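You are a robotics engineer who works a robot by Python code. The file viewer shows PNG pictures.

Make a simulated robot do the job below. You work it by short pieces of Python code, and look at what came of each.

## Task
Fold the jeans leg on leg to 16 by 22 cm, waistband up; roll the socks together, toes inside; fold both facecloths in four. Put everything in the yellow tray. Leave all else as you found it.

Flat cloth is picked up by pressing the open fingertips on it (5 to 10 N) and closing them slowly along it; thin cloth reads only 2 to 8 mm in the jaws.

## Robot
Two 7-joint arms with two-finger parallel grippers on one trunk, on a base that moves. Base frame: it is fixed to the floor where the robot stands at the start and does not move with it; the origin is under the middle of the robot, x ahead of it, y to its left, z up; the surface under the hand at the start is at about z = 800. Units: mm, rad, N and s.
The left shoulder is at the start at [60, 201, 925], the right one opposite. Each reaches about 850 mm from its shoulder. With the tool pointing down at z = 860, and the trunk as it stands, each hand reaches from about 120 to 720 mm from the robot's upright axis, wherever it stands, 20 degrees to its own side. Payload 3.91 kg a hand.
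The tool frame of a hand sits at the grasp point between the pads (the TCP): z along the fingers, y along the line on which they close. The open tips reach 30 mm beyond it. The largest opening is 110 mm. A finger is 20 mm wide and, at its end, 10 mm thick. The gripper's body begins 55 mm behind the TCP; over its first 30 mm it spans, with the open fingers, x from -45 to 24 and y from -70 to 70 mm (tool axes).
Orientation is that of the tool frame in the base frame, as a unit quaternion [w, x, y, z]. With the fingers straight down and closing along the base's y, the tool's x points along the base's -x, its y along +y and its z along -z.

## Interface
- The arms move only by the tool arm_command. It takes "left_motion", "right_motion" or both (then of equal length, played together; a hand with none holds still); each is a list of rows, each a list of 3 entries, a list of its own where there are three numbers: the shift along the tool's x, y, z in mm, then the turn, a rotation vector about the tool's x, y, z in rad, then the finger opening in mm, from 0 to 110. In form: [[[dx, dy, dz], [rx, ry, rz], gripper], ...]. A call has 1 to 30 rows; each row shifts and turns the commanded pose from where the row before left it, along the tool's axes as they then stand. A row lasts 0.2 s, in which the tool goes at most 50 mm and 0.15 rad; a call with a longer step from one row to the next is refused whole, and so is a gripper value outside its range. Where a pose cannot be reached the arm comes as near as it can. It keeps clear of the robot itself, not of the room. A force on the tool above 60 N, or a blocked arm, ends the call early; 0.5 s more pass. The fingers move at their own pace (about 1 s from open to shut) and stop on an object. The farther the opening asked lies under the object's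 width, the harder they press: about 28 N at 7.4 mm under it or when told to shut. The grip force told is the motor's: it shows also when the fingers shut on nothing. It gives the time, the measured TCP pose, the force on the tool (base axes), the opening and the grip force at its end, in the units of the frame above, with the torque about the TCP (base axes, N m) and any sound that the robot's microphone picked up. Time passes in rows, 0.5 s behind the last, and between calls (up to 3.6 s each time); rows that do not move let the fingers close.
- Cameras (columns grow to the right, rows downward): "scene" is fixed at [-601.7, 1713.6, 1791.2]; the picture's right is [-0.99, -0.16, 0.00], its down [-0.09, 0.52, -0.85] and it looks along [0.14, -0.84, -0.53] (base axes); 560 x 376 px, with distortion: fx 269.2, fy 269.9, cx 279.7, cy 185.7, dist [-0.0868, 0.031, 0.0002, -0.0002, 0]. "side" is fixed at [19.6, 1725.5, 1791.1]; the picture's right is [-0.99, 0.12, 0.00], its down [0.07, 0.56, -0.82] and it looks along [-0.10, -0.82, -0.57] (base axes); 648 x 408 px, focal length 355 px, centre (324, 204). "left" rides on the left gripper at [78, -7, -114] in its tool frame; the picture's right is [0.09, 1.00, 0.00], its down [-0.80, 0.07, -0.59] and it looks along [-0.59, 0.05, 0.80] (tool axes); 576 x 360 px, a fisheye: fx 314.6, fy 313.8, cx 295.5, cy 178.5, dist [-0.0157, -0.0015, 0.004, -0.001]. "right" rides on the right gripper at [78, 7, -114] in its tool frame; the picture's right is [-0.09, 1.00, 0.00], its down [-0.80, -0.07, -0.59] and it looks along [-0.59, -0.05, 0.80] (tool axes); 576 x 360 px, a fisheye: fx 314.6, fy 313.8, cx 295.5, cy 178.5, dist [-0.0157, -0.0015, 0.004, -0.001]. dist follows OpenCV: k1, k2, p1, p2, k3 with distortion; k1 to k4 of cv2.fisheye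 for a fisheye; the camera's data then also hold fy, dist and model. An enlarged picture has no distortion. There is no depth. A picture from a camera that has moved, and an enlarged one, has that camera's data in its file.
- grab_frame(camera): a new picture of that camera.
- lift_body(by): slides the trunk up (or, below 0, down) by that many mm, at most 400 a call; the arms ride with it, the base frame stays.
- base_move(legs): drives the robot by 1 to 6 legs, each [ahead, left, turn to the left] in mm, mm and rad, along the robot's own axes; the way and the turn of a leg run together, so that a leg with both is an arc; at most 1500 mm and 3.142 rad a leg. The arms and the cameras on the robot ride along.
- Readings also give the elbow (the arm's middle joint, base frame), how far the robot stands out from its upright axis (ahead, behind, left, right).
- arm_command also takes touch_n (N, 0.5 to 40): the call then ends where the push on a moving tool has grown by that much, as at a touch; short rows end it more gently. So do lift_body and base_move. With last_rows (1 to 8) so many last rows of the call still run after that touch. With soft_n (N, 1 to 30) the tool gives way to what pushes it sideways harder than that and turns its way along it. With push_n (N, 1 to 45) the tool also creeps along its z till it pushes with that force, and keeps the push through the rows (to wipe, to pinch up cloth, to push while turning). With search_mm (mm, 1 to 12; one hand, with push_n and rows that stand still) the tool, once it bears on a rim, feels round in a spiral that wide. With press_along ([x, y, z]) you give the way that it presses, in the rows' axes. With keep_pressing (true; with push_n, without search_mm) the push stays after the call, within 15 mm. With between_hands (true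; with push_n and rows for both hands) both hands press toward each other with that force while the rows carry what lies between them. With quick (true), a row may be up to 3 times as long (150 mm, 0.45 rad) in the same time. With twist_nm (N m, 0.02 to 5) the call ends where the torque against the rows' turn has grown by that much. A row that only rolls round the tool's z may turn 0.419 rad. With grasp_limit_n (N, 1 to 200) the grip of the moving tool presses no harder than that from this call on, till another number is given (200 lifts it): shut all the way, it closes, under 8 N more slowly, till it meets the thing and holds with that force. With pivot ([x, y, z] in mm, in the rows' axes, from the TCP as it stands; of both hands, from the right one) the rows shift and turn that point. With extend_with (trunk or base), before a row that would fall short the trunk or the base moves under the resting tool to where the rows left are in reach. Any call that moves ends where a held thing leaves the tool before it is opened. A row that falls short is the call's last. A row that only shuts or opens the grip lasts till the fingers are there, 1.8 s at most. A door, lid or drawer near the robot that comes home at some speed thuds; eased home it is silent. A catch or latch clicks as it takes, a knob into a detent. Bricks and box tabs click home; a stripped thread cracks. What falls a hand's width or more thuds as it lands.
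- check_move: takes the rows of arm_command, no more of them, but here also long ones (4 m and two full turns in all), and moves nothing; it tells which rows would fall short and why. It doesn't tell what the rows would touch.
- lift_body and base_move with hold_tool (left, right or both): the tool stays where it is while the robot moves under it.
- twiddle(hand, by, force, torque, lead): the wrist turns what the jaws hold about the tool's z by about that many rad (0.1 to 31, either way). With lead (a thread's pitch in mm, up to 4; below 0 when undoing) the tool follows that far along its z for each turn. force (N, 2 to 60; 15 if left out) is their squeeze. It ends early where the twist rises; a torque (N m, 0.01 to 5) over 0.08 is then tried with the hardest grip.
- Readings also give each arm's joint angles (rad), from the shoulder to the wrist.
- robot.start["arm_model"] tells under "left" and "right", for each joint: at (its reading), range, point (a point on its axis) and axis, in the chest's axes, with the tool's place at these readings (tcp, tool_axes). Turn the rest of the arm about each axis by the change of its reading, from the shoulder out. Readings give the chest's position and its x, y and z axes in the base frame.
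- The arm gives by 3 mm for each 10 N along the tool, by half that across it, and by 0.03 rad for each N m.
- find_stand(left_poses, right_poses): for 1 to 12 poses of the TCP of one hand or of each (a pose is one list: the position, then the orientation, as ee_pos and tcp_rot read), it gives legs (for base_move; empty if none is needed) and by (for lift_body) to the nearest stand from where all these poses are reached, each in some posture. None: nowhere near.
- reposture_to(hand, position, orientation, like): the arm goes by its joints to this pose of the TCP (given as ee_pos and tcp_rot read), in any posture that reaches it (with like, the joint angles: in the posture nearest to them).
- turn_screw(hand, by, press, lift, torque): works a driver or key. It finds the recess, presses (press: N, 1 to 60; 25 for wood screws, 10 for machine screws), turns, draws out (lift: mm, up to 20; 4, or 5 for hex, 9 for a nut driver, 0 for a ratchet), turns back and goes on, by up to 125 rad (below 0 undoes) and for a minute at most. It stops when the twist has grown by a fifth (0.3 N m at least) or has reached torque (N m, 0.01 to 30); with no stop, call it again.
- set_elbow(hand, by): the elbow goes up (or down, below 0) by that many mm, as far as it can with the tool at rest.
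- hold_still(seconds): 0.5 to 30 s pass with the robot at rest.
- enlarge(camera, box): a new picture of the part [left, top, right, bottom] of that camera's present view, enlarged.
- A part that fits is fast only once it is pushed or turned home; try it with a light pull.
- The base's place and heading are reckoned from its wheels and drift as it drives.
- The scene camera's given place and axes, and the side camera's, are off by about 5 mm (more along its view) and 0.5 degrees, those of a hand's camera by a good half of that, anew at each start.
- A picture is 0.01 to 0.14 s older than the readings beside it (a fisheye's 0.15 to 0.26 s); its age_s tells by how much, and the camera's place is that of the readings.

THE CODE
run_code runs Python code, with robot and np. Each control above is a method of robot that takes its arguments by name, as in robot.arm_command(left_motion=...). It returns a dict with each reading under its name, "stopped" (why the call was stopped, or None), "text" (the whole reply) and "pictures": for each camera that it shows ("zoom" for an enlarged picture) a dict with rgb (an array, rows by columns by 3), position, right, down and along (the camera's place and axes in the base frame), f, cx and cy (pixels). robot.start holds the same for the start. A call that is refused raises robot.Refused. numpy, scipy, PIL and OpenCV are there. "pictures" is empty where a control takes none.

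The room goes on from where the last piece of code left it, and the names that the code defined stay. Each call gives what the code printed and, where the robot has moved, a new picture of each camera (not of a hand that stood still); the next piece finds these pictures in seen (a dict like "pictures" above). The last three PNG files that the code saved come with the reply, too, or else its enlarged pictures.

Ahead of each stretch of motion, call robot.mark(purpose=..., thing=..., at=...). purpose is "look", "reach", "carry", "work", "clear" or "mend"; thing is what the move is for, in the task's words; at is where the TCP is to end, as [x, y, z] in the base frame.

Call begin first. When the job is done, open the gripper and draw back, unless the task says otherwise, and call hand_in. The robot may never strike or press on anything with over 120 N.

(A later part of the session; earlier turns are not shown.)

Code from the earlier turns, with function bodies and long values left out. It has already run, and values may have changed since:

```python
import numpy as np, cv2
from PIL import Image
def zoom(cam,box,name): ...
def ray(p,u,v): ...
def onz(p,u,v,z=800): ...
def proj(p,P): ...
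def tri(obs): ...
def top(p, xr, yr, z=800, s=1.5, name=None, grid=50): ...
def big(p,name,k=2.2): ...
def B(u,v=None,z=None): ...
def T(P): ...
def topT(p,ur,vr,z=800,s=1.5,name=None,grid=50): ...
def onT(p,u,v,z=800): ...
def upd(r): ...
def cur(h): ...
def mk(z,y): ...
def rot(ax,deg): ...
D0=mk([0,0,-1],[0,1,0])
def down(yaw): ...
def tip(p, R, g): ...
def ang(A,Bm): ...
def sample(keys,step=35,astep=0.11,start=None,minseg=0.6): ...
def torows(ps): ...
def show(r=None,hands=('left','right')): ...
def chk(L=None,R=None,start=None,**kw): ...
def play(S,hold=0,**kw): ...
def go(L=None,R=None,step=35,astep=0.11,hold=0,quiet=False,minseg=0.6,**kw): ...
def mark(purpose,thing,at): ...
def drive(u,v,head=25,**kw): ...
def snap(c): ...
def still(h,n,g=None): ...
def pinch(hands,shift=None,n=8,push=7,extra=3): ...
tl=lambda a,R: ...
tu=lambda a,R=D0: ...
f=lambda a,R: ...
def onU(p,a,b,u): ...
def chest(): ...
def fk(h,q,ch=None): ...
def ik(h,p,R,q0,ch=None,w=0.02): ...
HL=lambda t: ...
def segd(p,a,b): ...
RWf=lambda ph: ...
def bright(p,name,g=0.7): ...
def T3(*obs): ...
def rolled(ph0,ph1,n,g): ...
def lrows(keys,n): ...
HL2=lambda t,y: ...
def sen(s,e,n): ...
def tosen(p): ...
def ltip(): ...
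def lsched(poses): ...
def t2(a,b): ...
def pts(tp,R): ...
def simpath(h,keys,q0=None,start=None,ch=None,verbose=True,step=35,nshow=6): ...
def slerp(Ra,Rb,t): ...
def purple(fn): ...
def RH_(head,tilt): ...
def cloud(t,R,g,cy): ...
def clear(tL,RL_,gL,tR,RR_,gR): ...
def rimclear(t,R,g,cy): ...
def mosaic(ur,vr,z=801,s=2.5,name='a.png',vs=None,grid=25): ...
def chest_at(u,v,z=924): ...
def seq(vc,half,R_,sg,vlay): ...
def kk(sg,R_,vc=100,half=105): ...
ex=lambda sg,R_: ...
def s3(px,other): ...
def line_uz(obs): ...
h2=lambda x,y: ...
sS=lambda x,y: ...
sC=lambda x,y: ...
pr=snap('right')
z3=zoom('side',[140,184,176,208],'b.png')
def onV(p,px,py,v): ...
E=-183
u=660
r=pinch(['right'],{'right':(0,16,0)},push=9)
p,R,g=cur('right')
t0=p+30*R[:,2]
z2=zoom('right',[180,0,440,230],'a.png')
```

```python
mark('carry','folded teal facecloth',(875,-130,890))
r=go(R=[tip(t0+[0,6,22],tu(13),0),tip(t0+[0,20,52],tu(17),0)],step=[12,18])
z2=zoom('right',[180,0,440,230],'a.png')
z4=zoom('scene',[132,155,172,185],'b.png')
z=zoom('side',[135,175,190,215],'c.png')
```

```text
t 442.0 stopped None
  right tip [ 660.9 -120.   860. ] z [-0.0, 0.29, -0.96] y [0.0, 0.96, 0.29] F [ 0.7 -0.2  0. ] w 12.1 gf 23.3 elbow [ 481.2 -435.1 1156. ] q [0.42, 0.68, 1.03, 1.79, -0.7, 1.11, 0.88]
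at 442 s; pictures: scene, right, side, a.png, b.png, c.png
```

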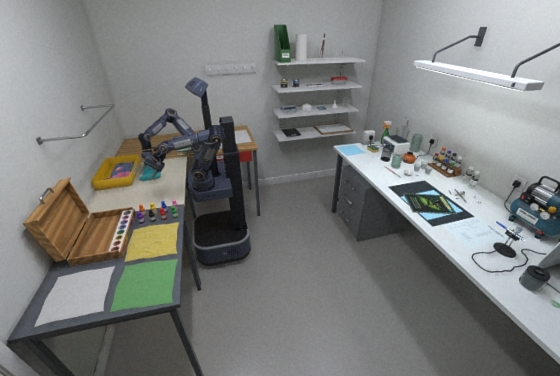

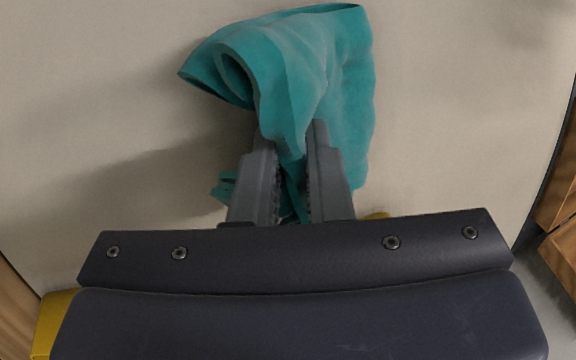

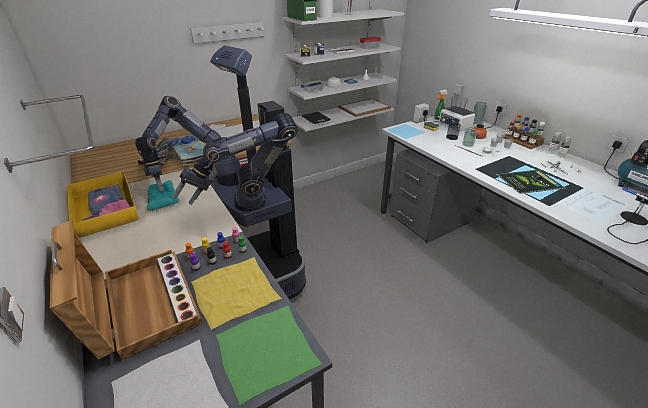

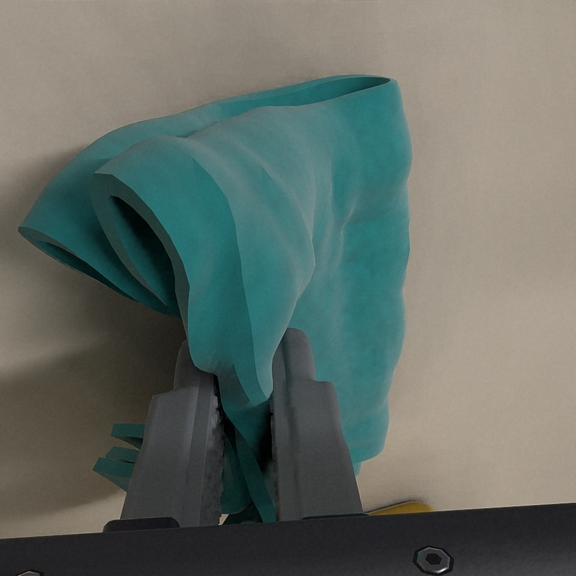

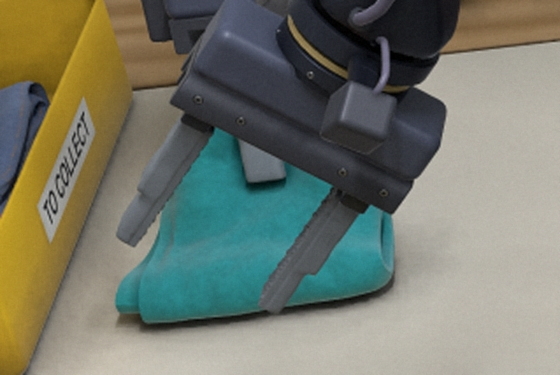

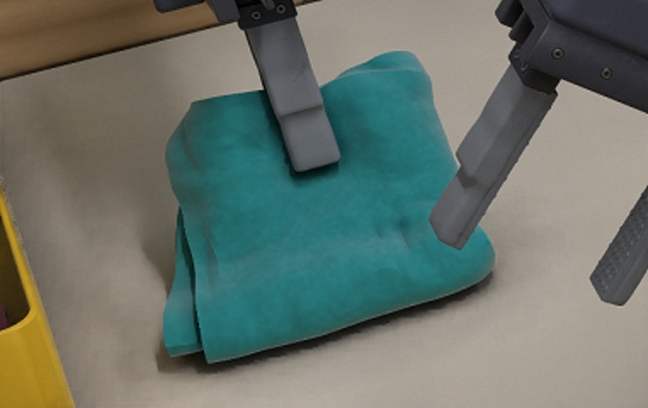

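```python
keys=[tip((664,-104,905),tu(28),0),tip((685,-88,960),tu(46),0),tip((740,-82,990),tu(58),0)]
print(chk(R=keys))
r=go(R=keys,step=[22,28,28],hold=1)
z2=zoom('right',[150,0,450,230],'a.png')
z4=zoom('scene',[105,140,175,192],'b.png')
z=zoom('side',[80,150,190,230],'c.png')
```

```text
7 rows: every row is in reach
{'stopped': None, 'text': 'every row is in reach', 'every row is in reach': '', 'pictures': {}}
t 444.2 stopped None
  right tip [739.7 -81.5 989.3] z [0.0, 0.85, -0.53] y [0.0, 0.53, 0.85] F [ 0.3 -0.8 -0.3] w 11.5 gf 22.2 elbow [ 506.7 -484.6 1069. ] q [0.63, 0.94, 1.38, 1.46, -0.38, 1.08, 0.56]
at 445 s; pictures: scene, right, side, a.png, b.png, c.png
```

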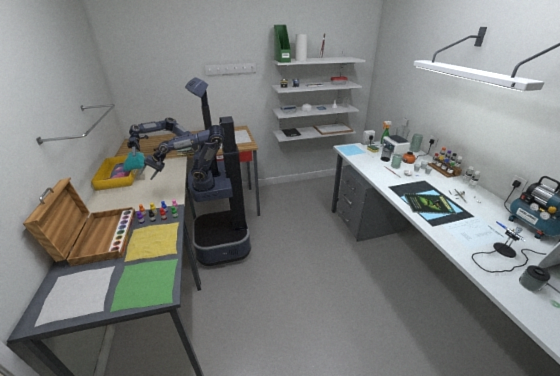

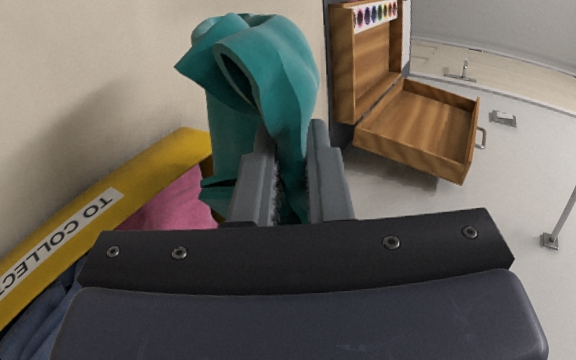

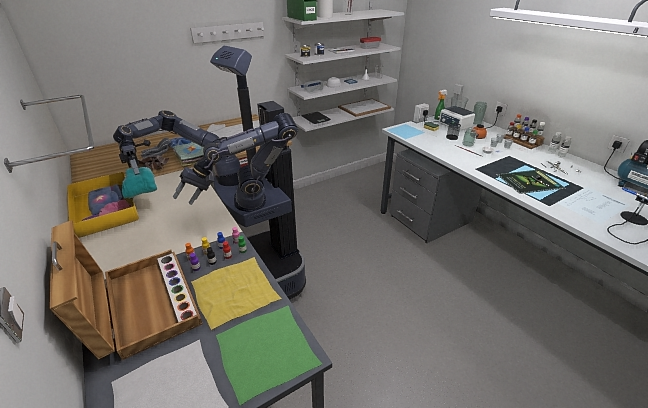

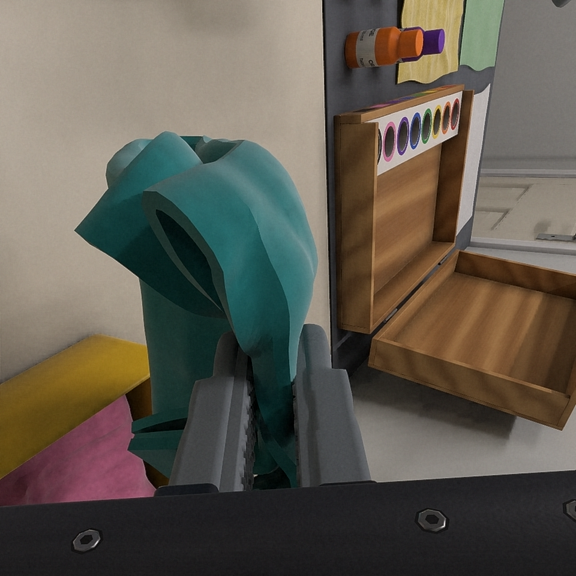

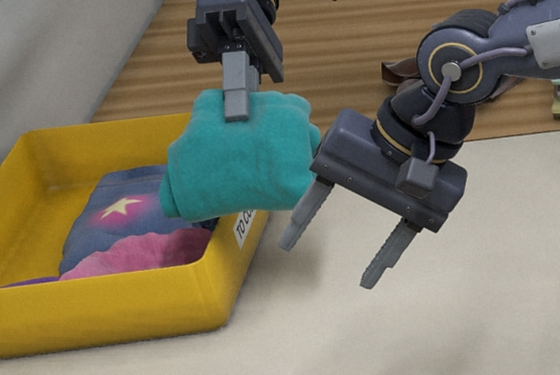

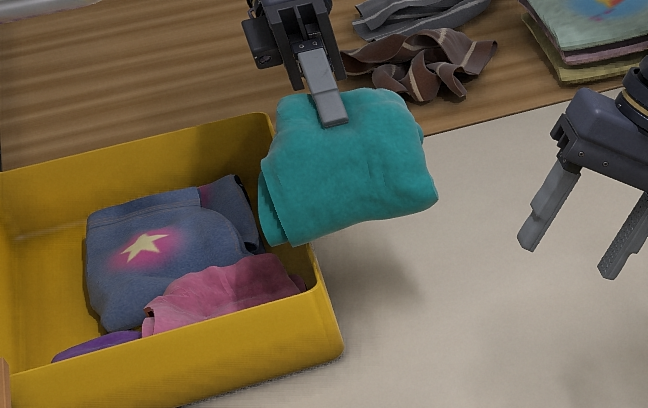

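```python
print('tip', T3((z,335,127),(z4,237,121)))
print('far spine corner outer', T3((z,293,245),(z4,188,221)))
print('far spine corner inner', T3((z,272,244),(z4,166,215)))
print('near spine', T3((z,434,203),(z4,315,200)))
pr=snap('right')
for P in [(740,-81,989),(660,-55,915),(815,-55,915),(740,-55,915),(740,-40,915)]:
    print(P,np.round(proj(z2,B(*P))),np.round(proj(z,B(*P))),np.round(proj(z4,B(*P))))
z5=zoom('side',[78,180,140,228],'c.png')
topT(z5,(780,1050),(-400,0),838,2,'b.png',25)
```

```text
tip ([726.0, -114.0, 976.0], [4.6, 4.6])
far spine corner outer ([790.0, -84.0, 887.0], [4.8, 4.8])
far spine corner inner ([805.0, -76.0, 899.0], [5.8, 5.8])
near spine ([668.0, -74.0, 897.0], [5.6, 5.6])
(740, -81, 989) [277. 351.] [319. 129.] [211. 129.]
(660, -55, 915) [117.  72.] [442. 188.] [316. 198.]
(815, -55, 915) [199. 426.] [257. 237.] [145. 217.]
(740, -55, 915) [168. 292.] [348. 213.] [228. 208.]
(740, -40, 915) [190. 280.] [351. 220.] [226. 215.]
at 445 s; pictures: c.png, b.png
```

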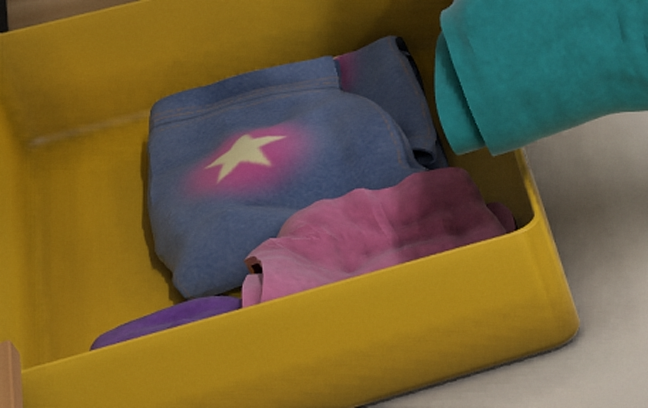

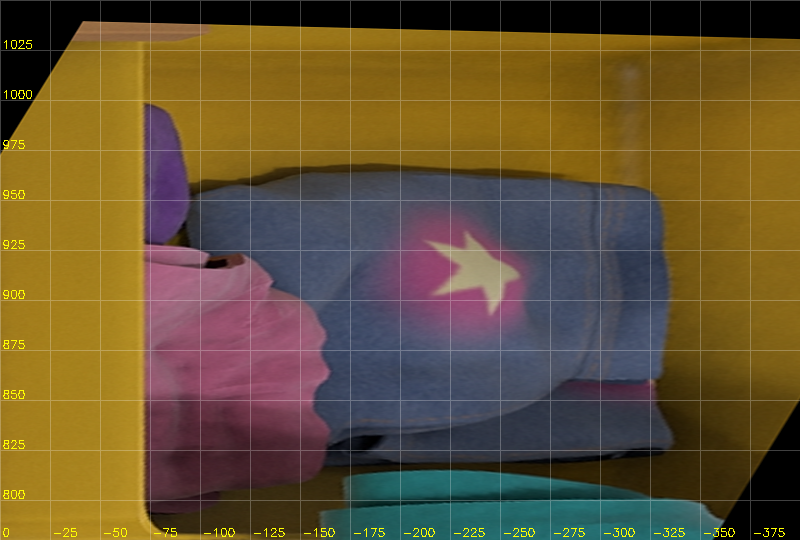

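```python
keys=[tip((830,-77,991),tu(60),0),tip((876,-71,975),tu(60),0),tip((880,-66,940),tu(57),0),tip((878,-66,916),tu(52),0)]
chk(R=keys)
r=go(R=keys,step=[30,24,16,11],hold=1)
z2=zoom('right',[120,0,450,230],'a.png')
z4=zoom('scene',[88,146,148,192],'b.png')
z=zoom('side',[70,170,150,230],'c.png')
```

```text
6 rows: every row is in reach
t 447.4 stopped None
  right tip [878.  -66.  916.4] z [0.0, 0.79, -0.62] y [-0.0, 0.62, 0.79] F [ 0.2 -0.9  0.2] w 11.6 gf 22.5 elbow [ 594.6 -378.8 1020. ] q [0.25, 1.22, 1.17, 0.78, -0.53, 1.33, 0.37]
at 448 s; pictures: scene, right, side, a.png, b.png, c.png
```

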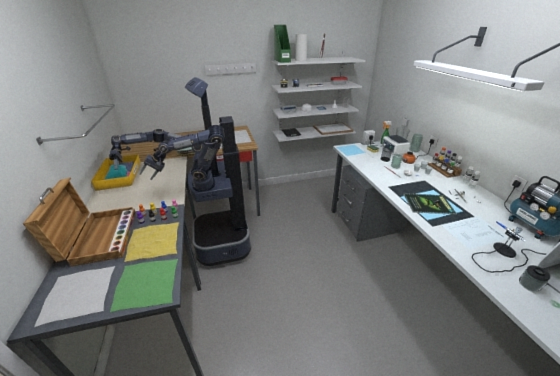

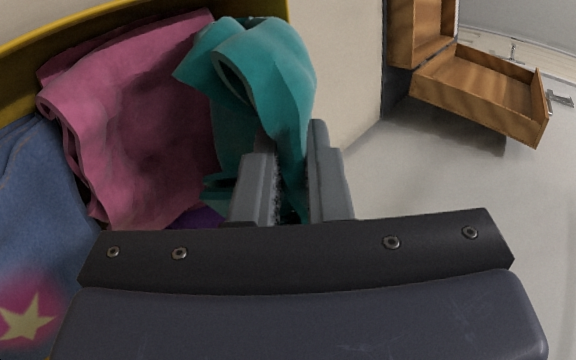

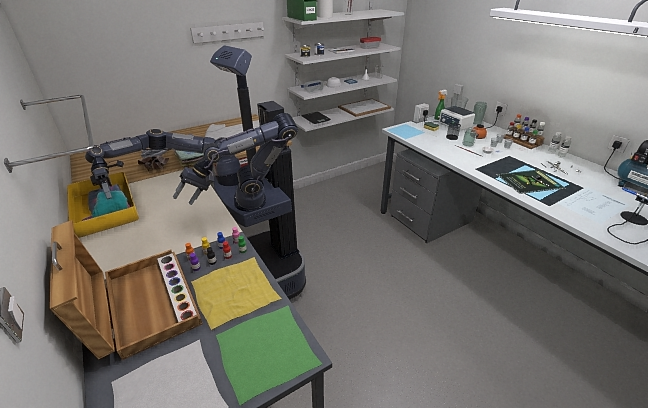

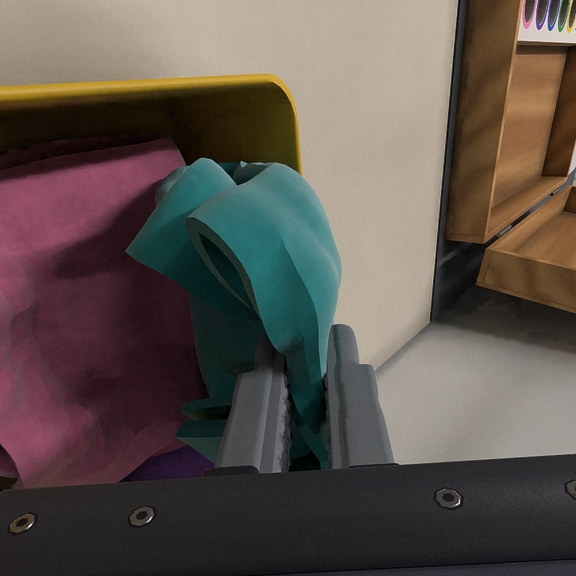

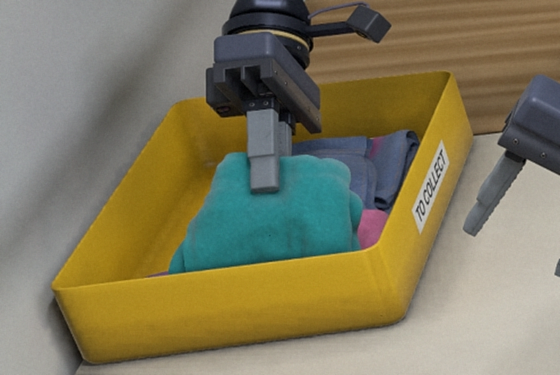

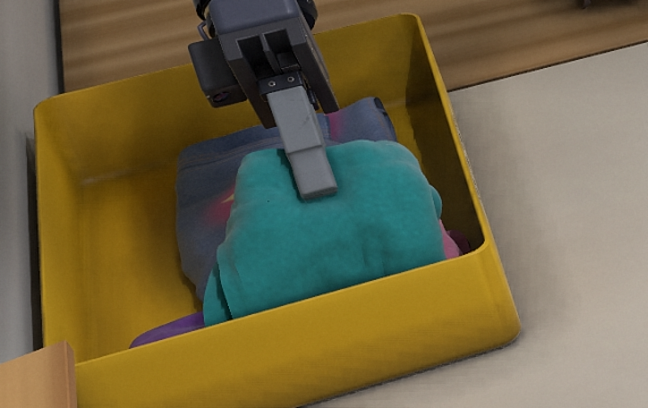

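```python
def onU(p,px,py,u):
    a=np.array(onT(p,px,py,800.));c=T(p['position']);return (c+(a-c)*(u-c[0])/(a[0]-c[0])).round(0)
print('cam',T(z2['position']))
for n,q,us in [('near bottom corner',(125,250),(815,822,830)),('near top corner',(187,220),(820,828)),('far corners',(177,437),(920,935,945)),('spine mid',(200,370),(880,900,915))]:
    print(n,[onU(z2,q[0],q[1],u).tolist() for u in us])
pr=snap('right')
topT(pr,(780,1000),(-220,0),835,3,'a.png',25)
zoom('right',[20,10,240,240],'b.png')
```

```text
cam [ 800.  -174.8 1010.4]
near bottom corner [[815.0, -145.0, 954.0], [822.0, -131.0, 927.0], [830.0, -115.0, 897.0]]
near top corner [[820.0, -116.0, 928.0], [828.0, -92.0, 895.0]]
far corners [[920.0, -103.0, 864.0], [935.0, -94.0, 846.0], [945.0, -88.0, 834.0]]
spine mid [[880.0, -97.0, 888.0], [900.0, -78.0, 858.0], [915.0, -64.0, 835.0]]
at 448 s; pictures: a.png, b.png
```

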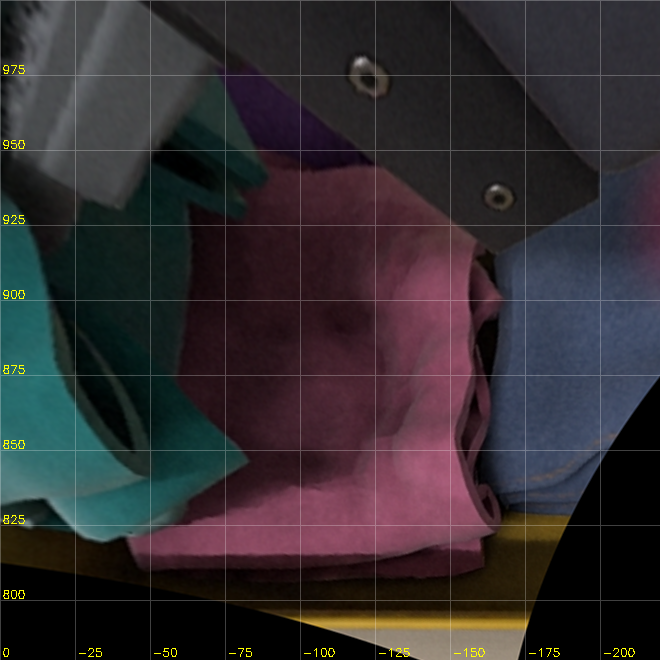

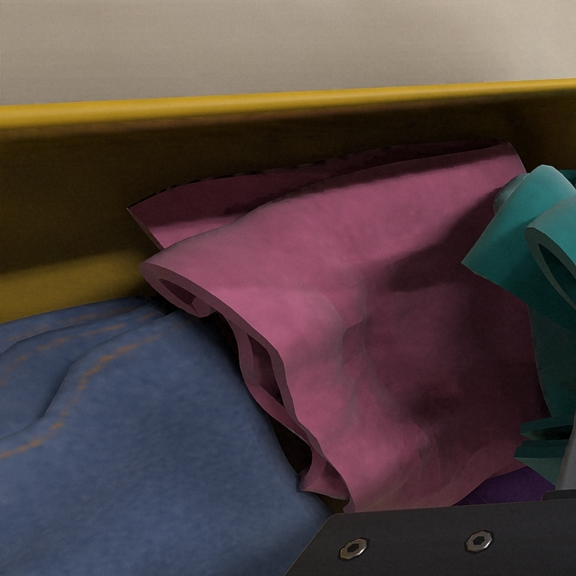

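```python
keys=[tip((877,-88,900),tu(34),0),tip((877,-106,878),tu(18),0),tip((877,-114,856),tu(10),0)]
chk(R=keys)
r=go(R=keys,step=[14,14,11],hold=1)
z2=zoom('right',[120,0,470,240],'a.png')
z4=zoom('scene',[88,146,148,192],'b.png')
z=zoom('side',[70,170,150,230],'c.png')
```

```text
7 rows: every row is in reach
t 449.6 stopped None
  right tip [ 876.8 -113.7  856.1] z [0.0, 0.17, -0.98] y [0.0, 0.98, 0.17] F [ 0.5 -0.6  0.6] w 10.9 gf 20.2 elbow [ 597.8 -298.6 1067. ] q [-0.04, 1.17, 0.78, 0.66, -0.86, 1.56, 0.48]
at 450 s; pictures: scene, right, side, a.png, b.png, c.png
```

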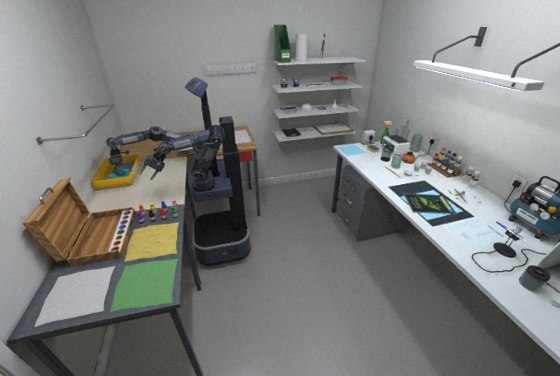

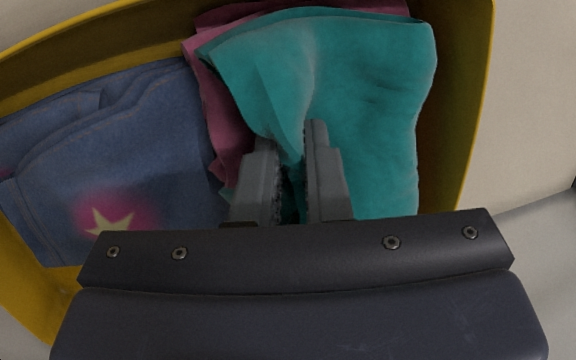

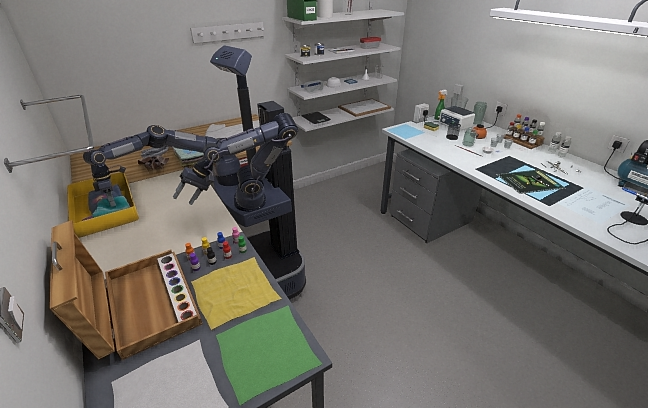

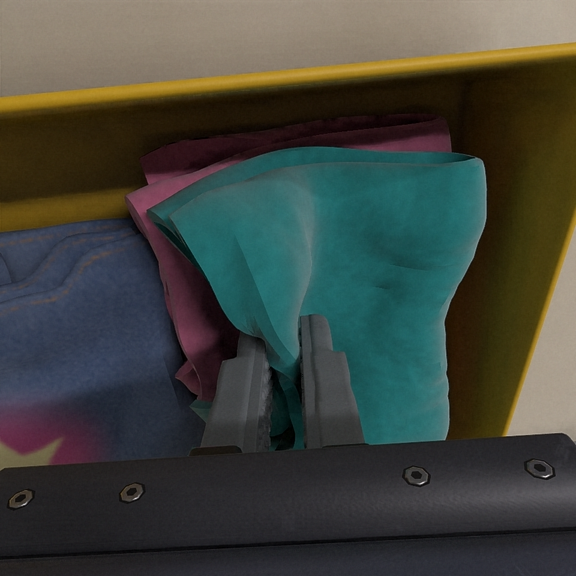

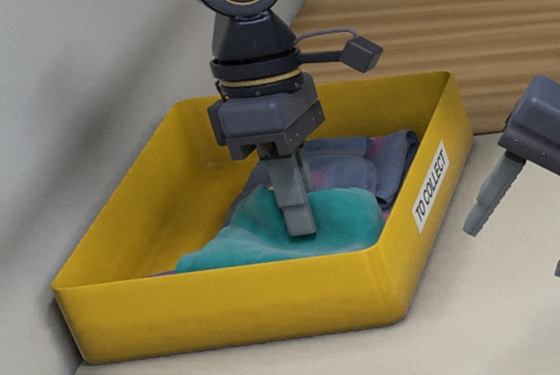

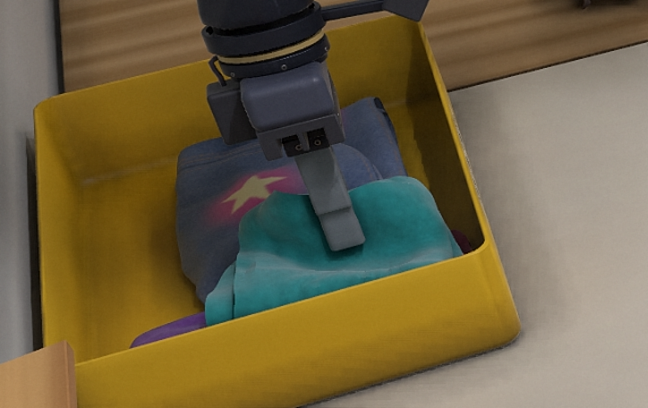

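```python
mark('clear','folded teal facecloth',(880,-140,960))
keys=[tip((877,-124,854),tu(6),36),tip((877,-137,854),tu(4),58),tip((877,-151,880),tu(4),62),tip((885,-140,930),tu(4),70)]
r=go(R=keys,step=[7,7,12,22],minseg=1,hold=1)
z2=zoom('right',[130,0,470,240],'a.png')
z4=zoom('scene',[88,146,148,192],'b.png')
z=zoom('side',[70,170,150,230],'c.png')
```

```text
t 452.2 stopped None
  right tip [ 885.5 -139.9  930.2] z [-0.01, 0.07, -1.0] y [0.0, 1.0, 0.07] F [-0.1 -0.5 -0.2] w 70.0 gf 0.0 elbow [ 597.8 -232.4 1070. ] q [-0.24, 1.24, 0.72, 0.17, -0.96, 1.87, 0.28]
at 452 s; pictures: scene, right, side, a.png, b.png, c.png
```

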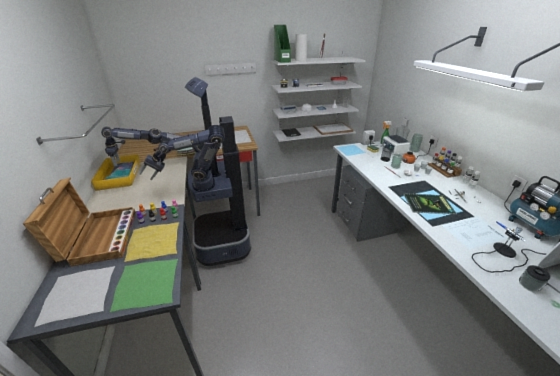

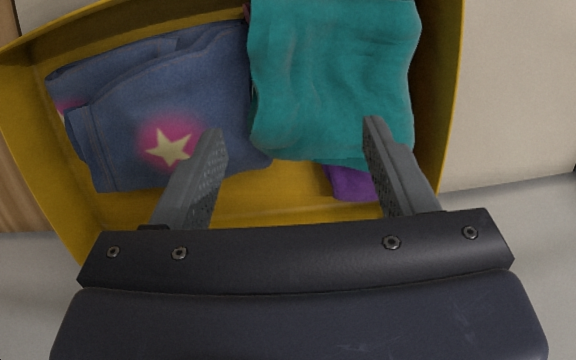

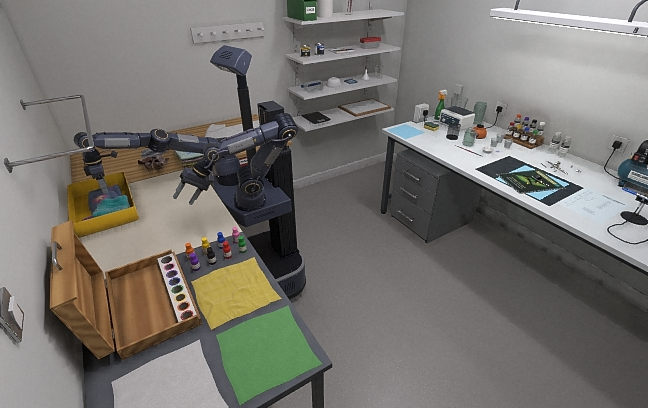

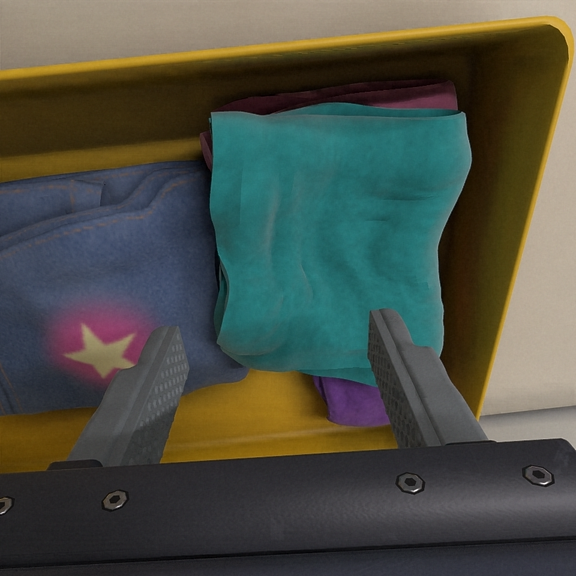

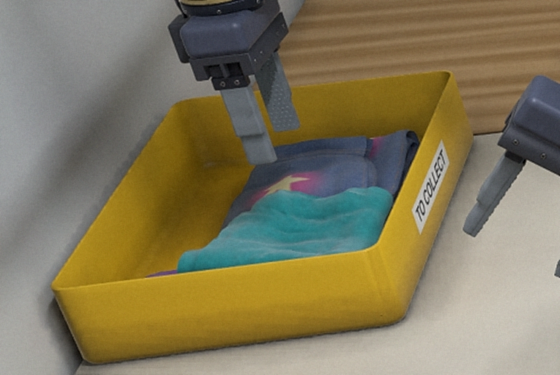

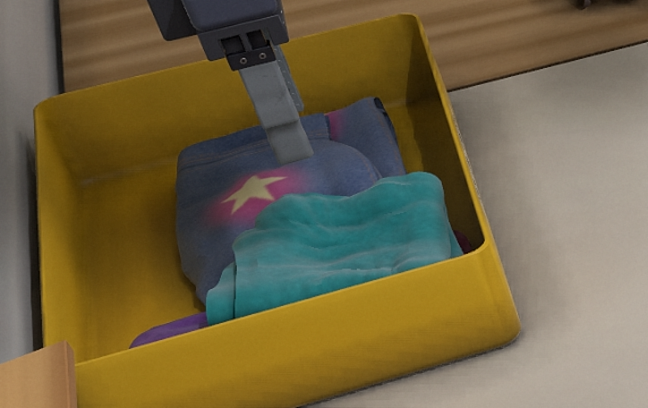

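```python
mark('clear','yellow tray',(660,-260,1010))
keys=[tip((872,-175,950),tu(14),76),tip((850,-215,965),tu(22),80)]
r=go(R=keys,step=[25,25],hold=1)
pr=snap('right')
big(pr,'b.png',1.8)
topT(pr,(780,1050),(-400,0),835,2.4,'a.png',25)
```

```text
t 453.7 stopped None
  right tip [ 849.1 -215.3  964.7] z [0.0, 0.38, -0.93] y [0.0, 0.93, 0.38] F [ 0.2 -0.3  0.3] w 81.0 gf 0.1 elbow [ 555.8 -383.9 1104. ] q [0.21, 0.95, 0.96, 0.69, -0.71, 1.71, 0.35]
at 454 s; pictures: scene, right, side, b.png, a.png
```

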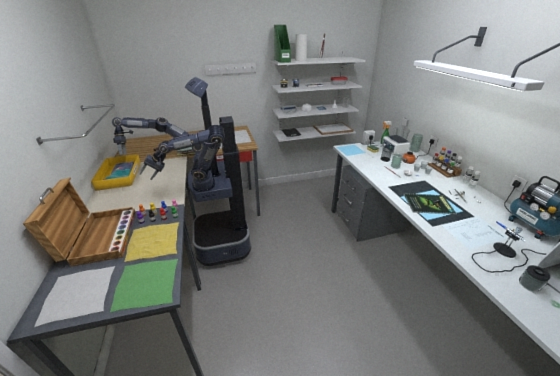

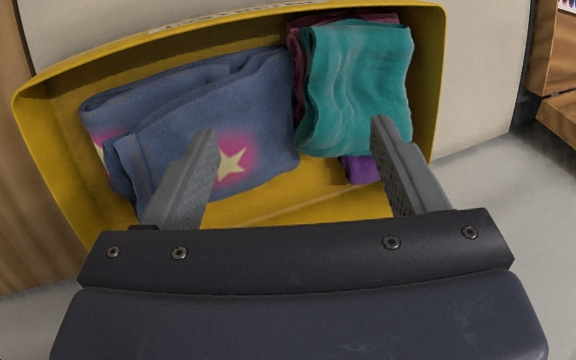

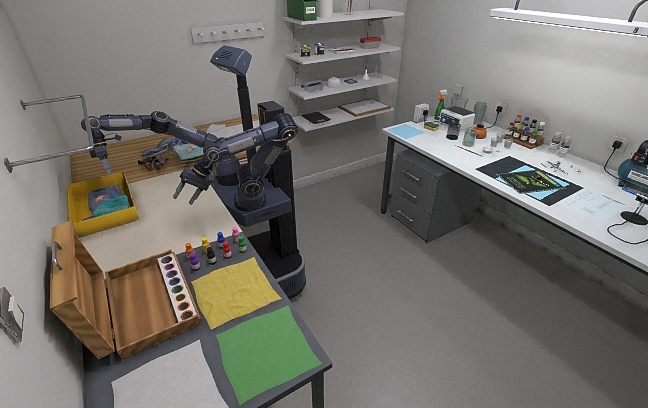

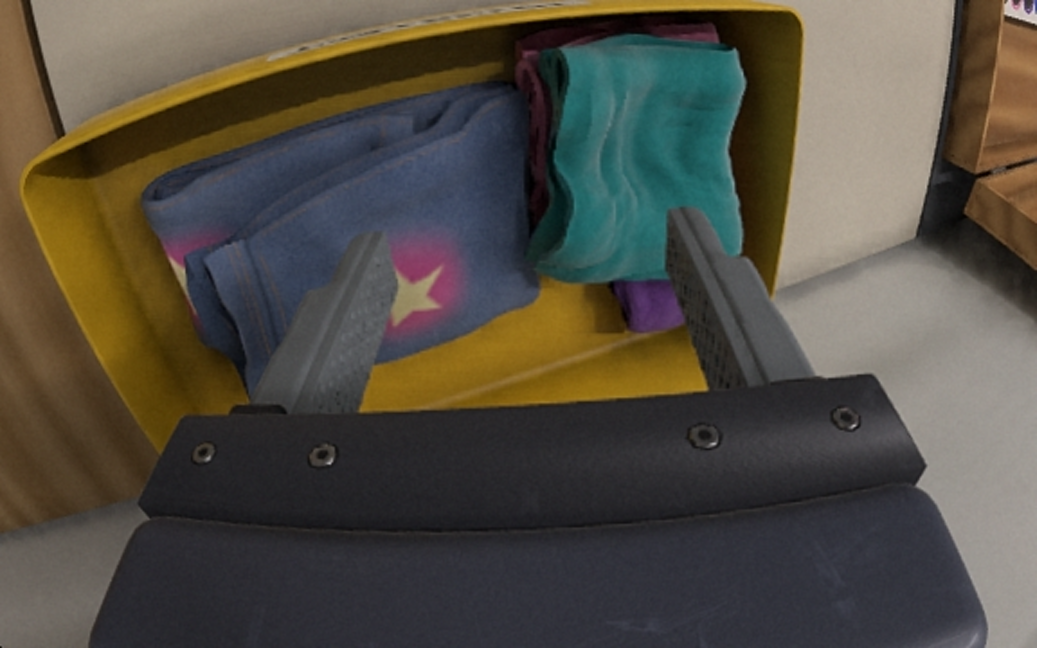

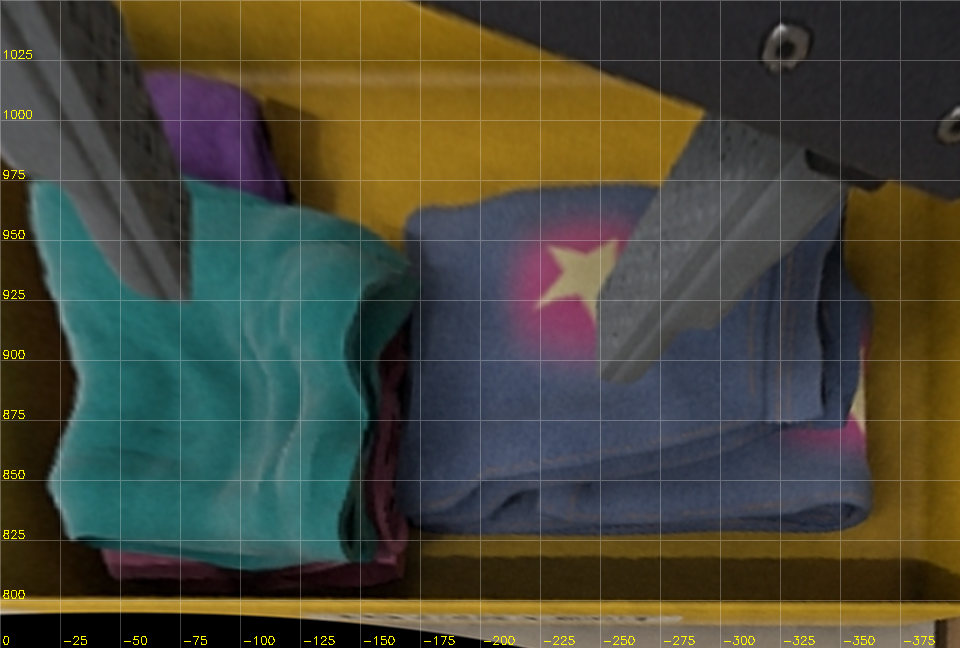

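```python
za=zoom('right',[270,0,430,190],'a.png')
zb=zoom('right',[60,20,310,240],'b.png')
Image.fromarray((255*(za['rgb']/255.)**0.7).astype(np.uint8)).resize((864,864)).save('a.png')
Image.fromarray((255*(zb['rgb']/255.)**0.7).astype(np.uint8)).resize((864,864)).save('b.png')
z=zoom('side',[78,180,140,228],'c.png')
```

```text
at 454 s; pictures: a.png, b.png, c.png
```

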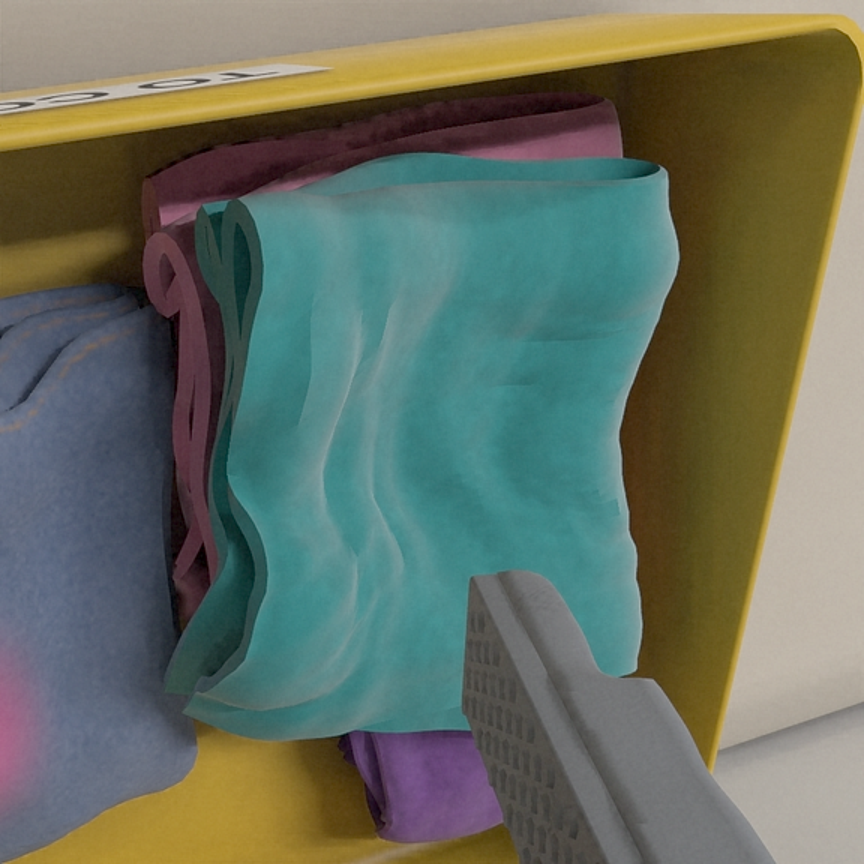

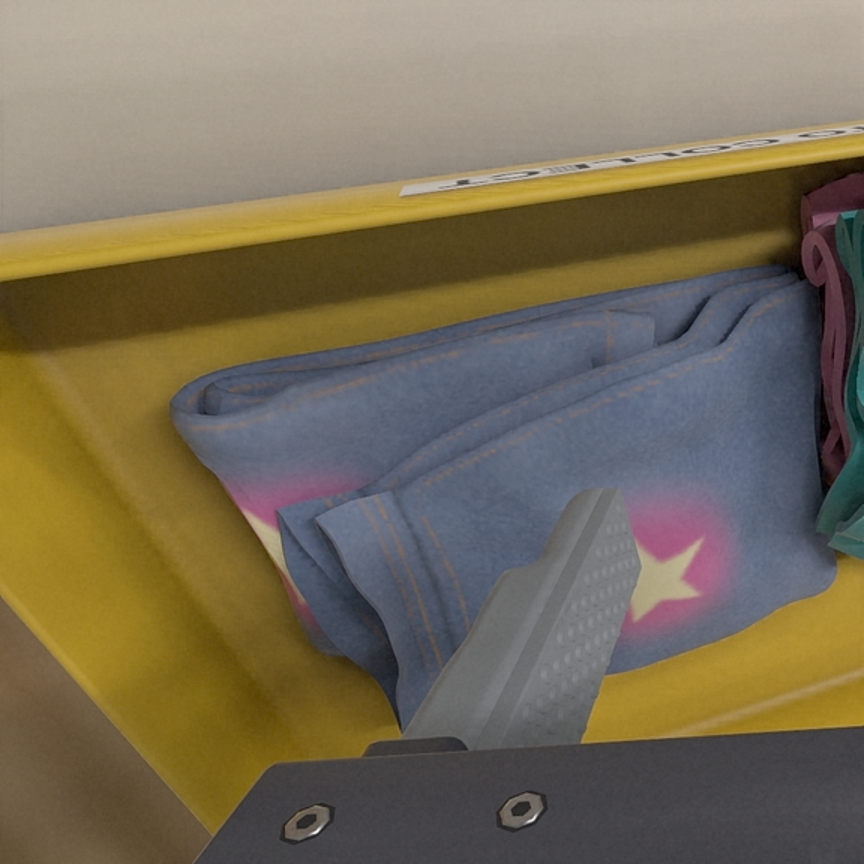

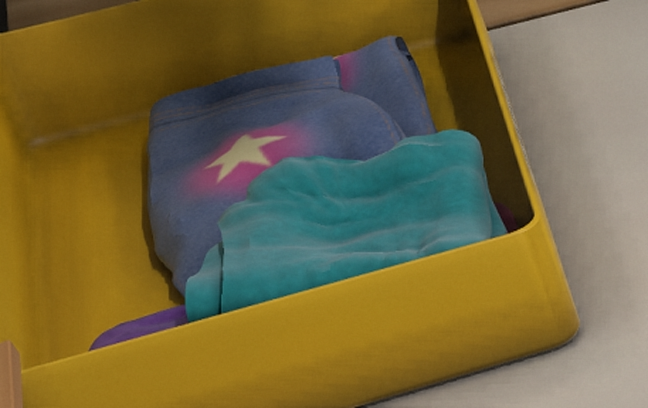

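```python
keys=[tip((770,-235,990),f(14,tu(12)),80),tip((680,-240,1000),f(28,D0),80)]
chk(R=keys)
r=go(R=keys,step=[32,30],hold=2)
pr2=snap('right')
big(pr2,'b.png',1.8)
topT(pr2,(780,1050),(-400,0),830,2.4,'a.png',25)
```

```text
6 rows: every row is in reach
t 455.8 stopped None
  right tip [ 680.3 -240.5 1000.2] z [0.47, 0.0, -0.88] y [-0.0, 1.0, 0.0] F [ 0.1 -0.5 -0.4] w 81.0 gf 0.2 elbow [ 296.4 -386.5 1253. ] q [0.72, 0.04, 1.14, 1.86, -0.62, 1.0, 0.58]
at 456 s; pictures: scene, right, side, b.png, a.png
```

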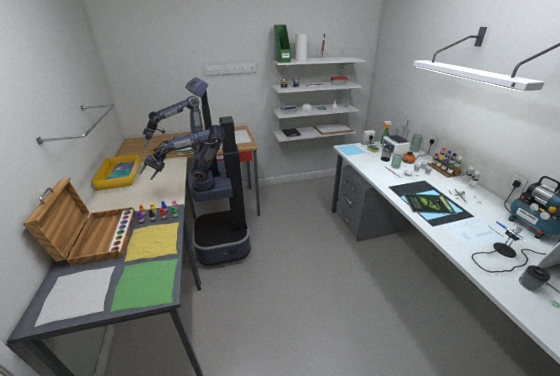

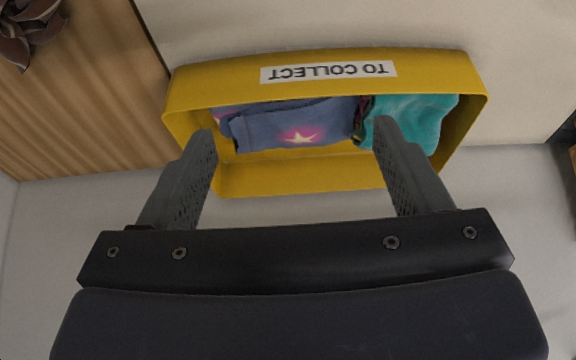

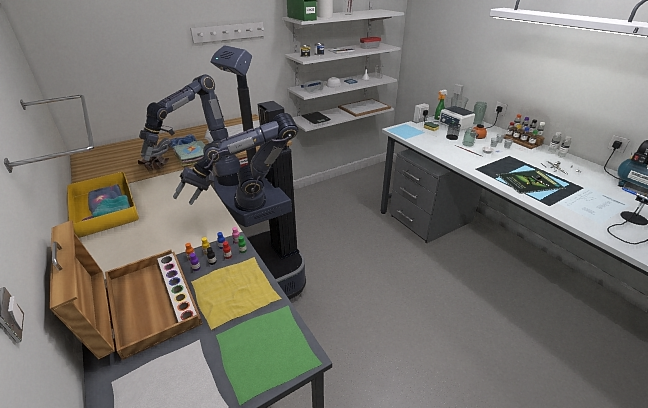

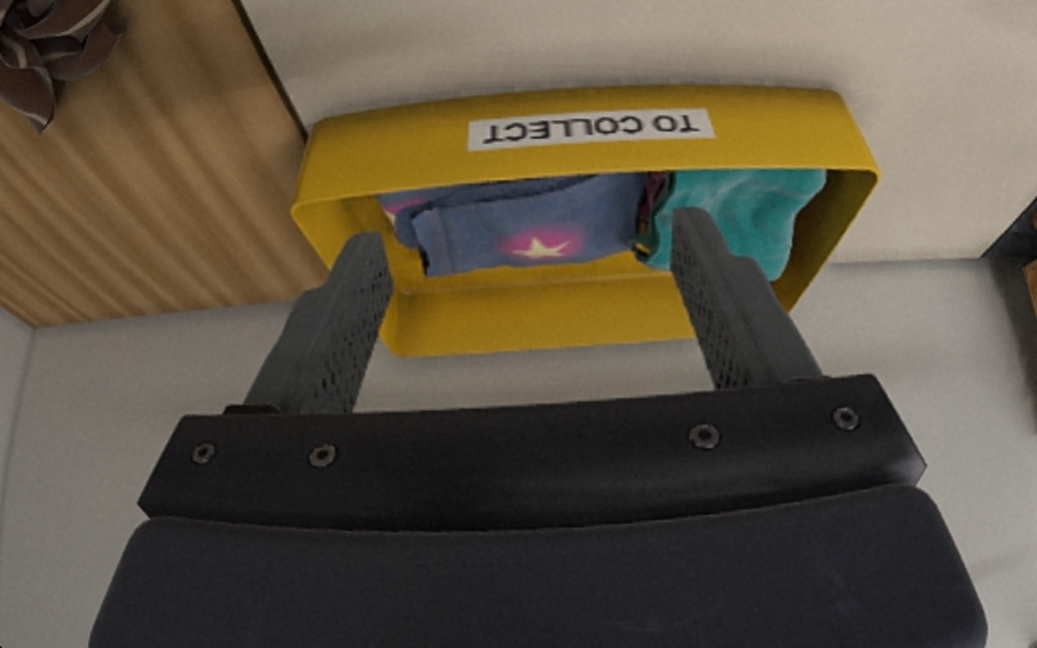

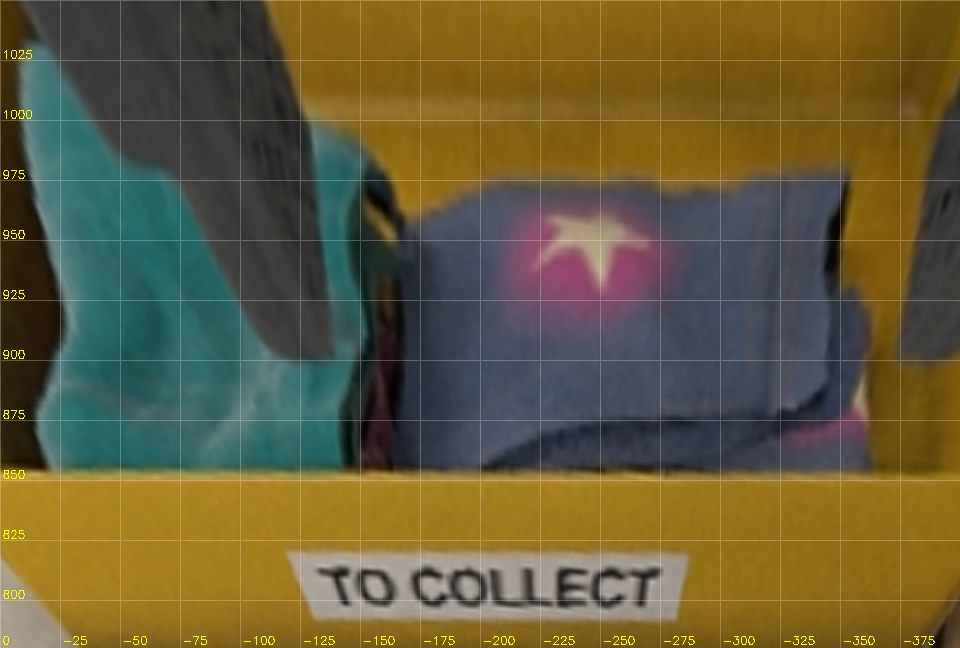

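```python
zc=zoom('right',[190,70,470,190],'c.png')
print(zc['rgb'].shape, zb['rgb'].shape)
k=zb['rgb'].shape[0]/864
for n,q in dict(foldR_near=(171,408),foldR_mid=(240,520),foldR_far=(312,650),near_edge=(480,325),foldL_near=(805,280),foldL_far=(836,575),far_edge=(700,648)).items():
    print(n,[onT(zb,q[0]*k,q[1]*k,zz).round(0).tolist() for zz in (812,820)])
k=za['rgb'].shape[0]/864
print('teal near top corner',T3((za,243*k,200*k),(z,470,133)))
print('teal far top corner',T3((za,198*k,686*k),(z,222,212)))
a=topT(zb,(790,1010),(-390,-140),815,3,None,25)
Image.fromarray((255*(a/255.)**0.7).astype(np.uint8)).save('a.png')
zoom('side',[0,60,330,408],'b.png')
```

```text
(576, 576, 3) (576, 576, 3)
foldR_near [[842.0, -371.0, 812.0], [840.0, -368.0, 820.0]]
foldR_mid [[882.0, -371.0, 812.0], [879.0, -368.0, 820.0]]
foldR_far [[938.0, -373.0, 812.0], [933.0, -370.0, 820.0]]
near_edge [[835.0, -276.0, 812.0], [833.0, -276.0, 820.0]]
foldL_near [[841.0, -161.0, 812.0], [839.0, -164.0, 820.0]]
foldL_far [[974.0, -160.0, 812.0], [969.0, -163.0, 820.0]]
far_edge [[992.0, -231.0, 812.0], [986.0, -232.0, 820.0]]
teal near top corner ([807.0, -155.0, 859.0], [6.0, 6.0])
teal far top corner ([929.0, -168.0, 843.0], [0.5, 0.5])
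at 456 s; pictures: c.png, a.png, b.png
```

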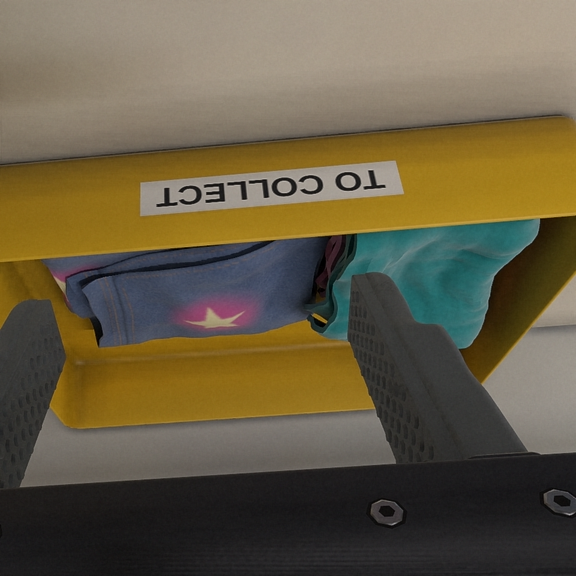

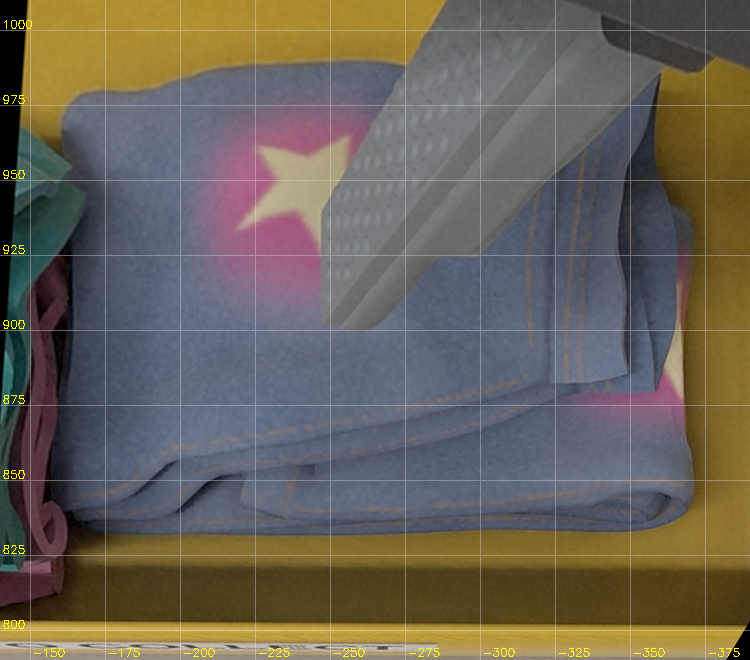

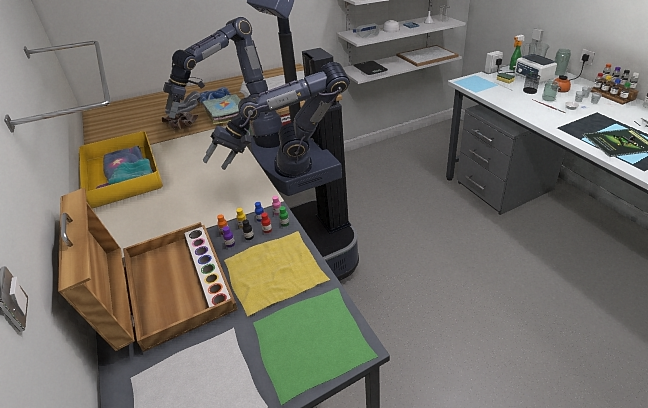

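Request:
hand_in()

```text
Handed in.
```

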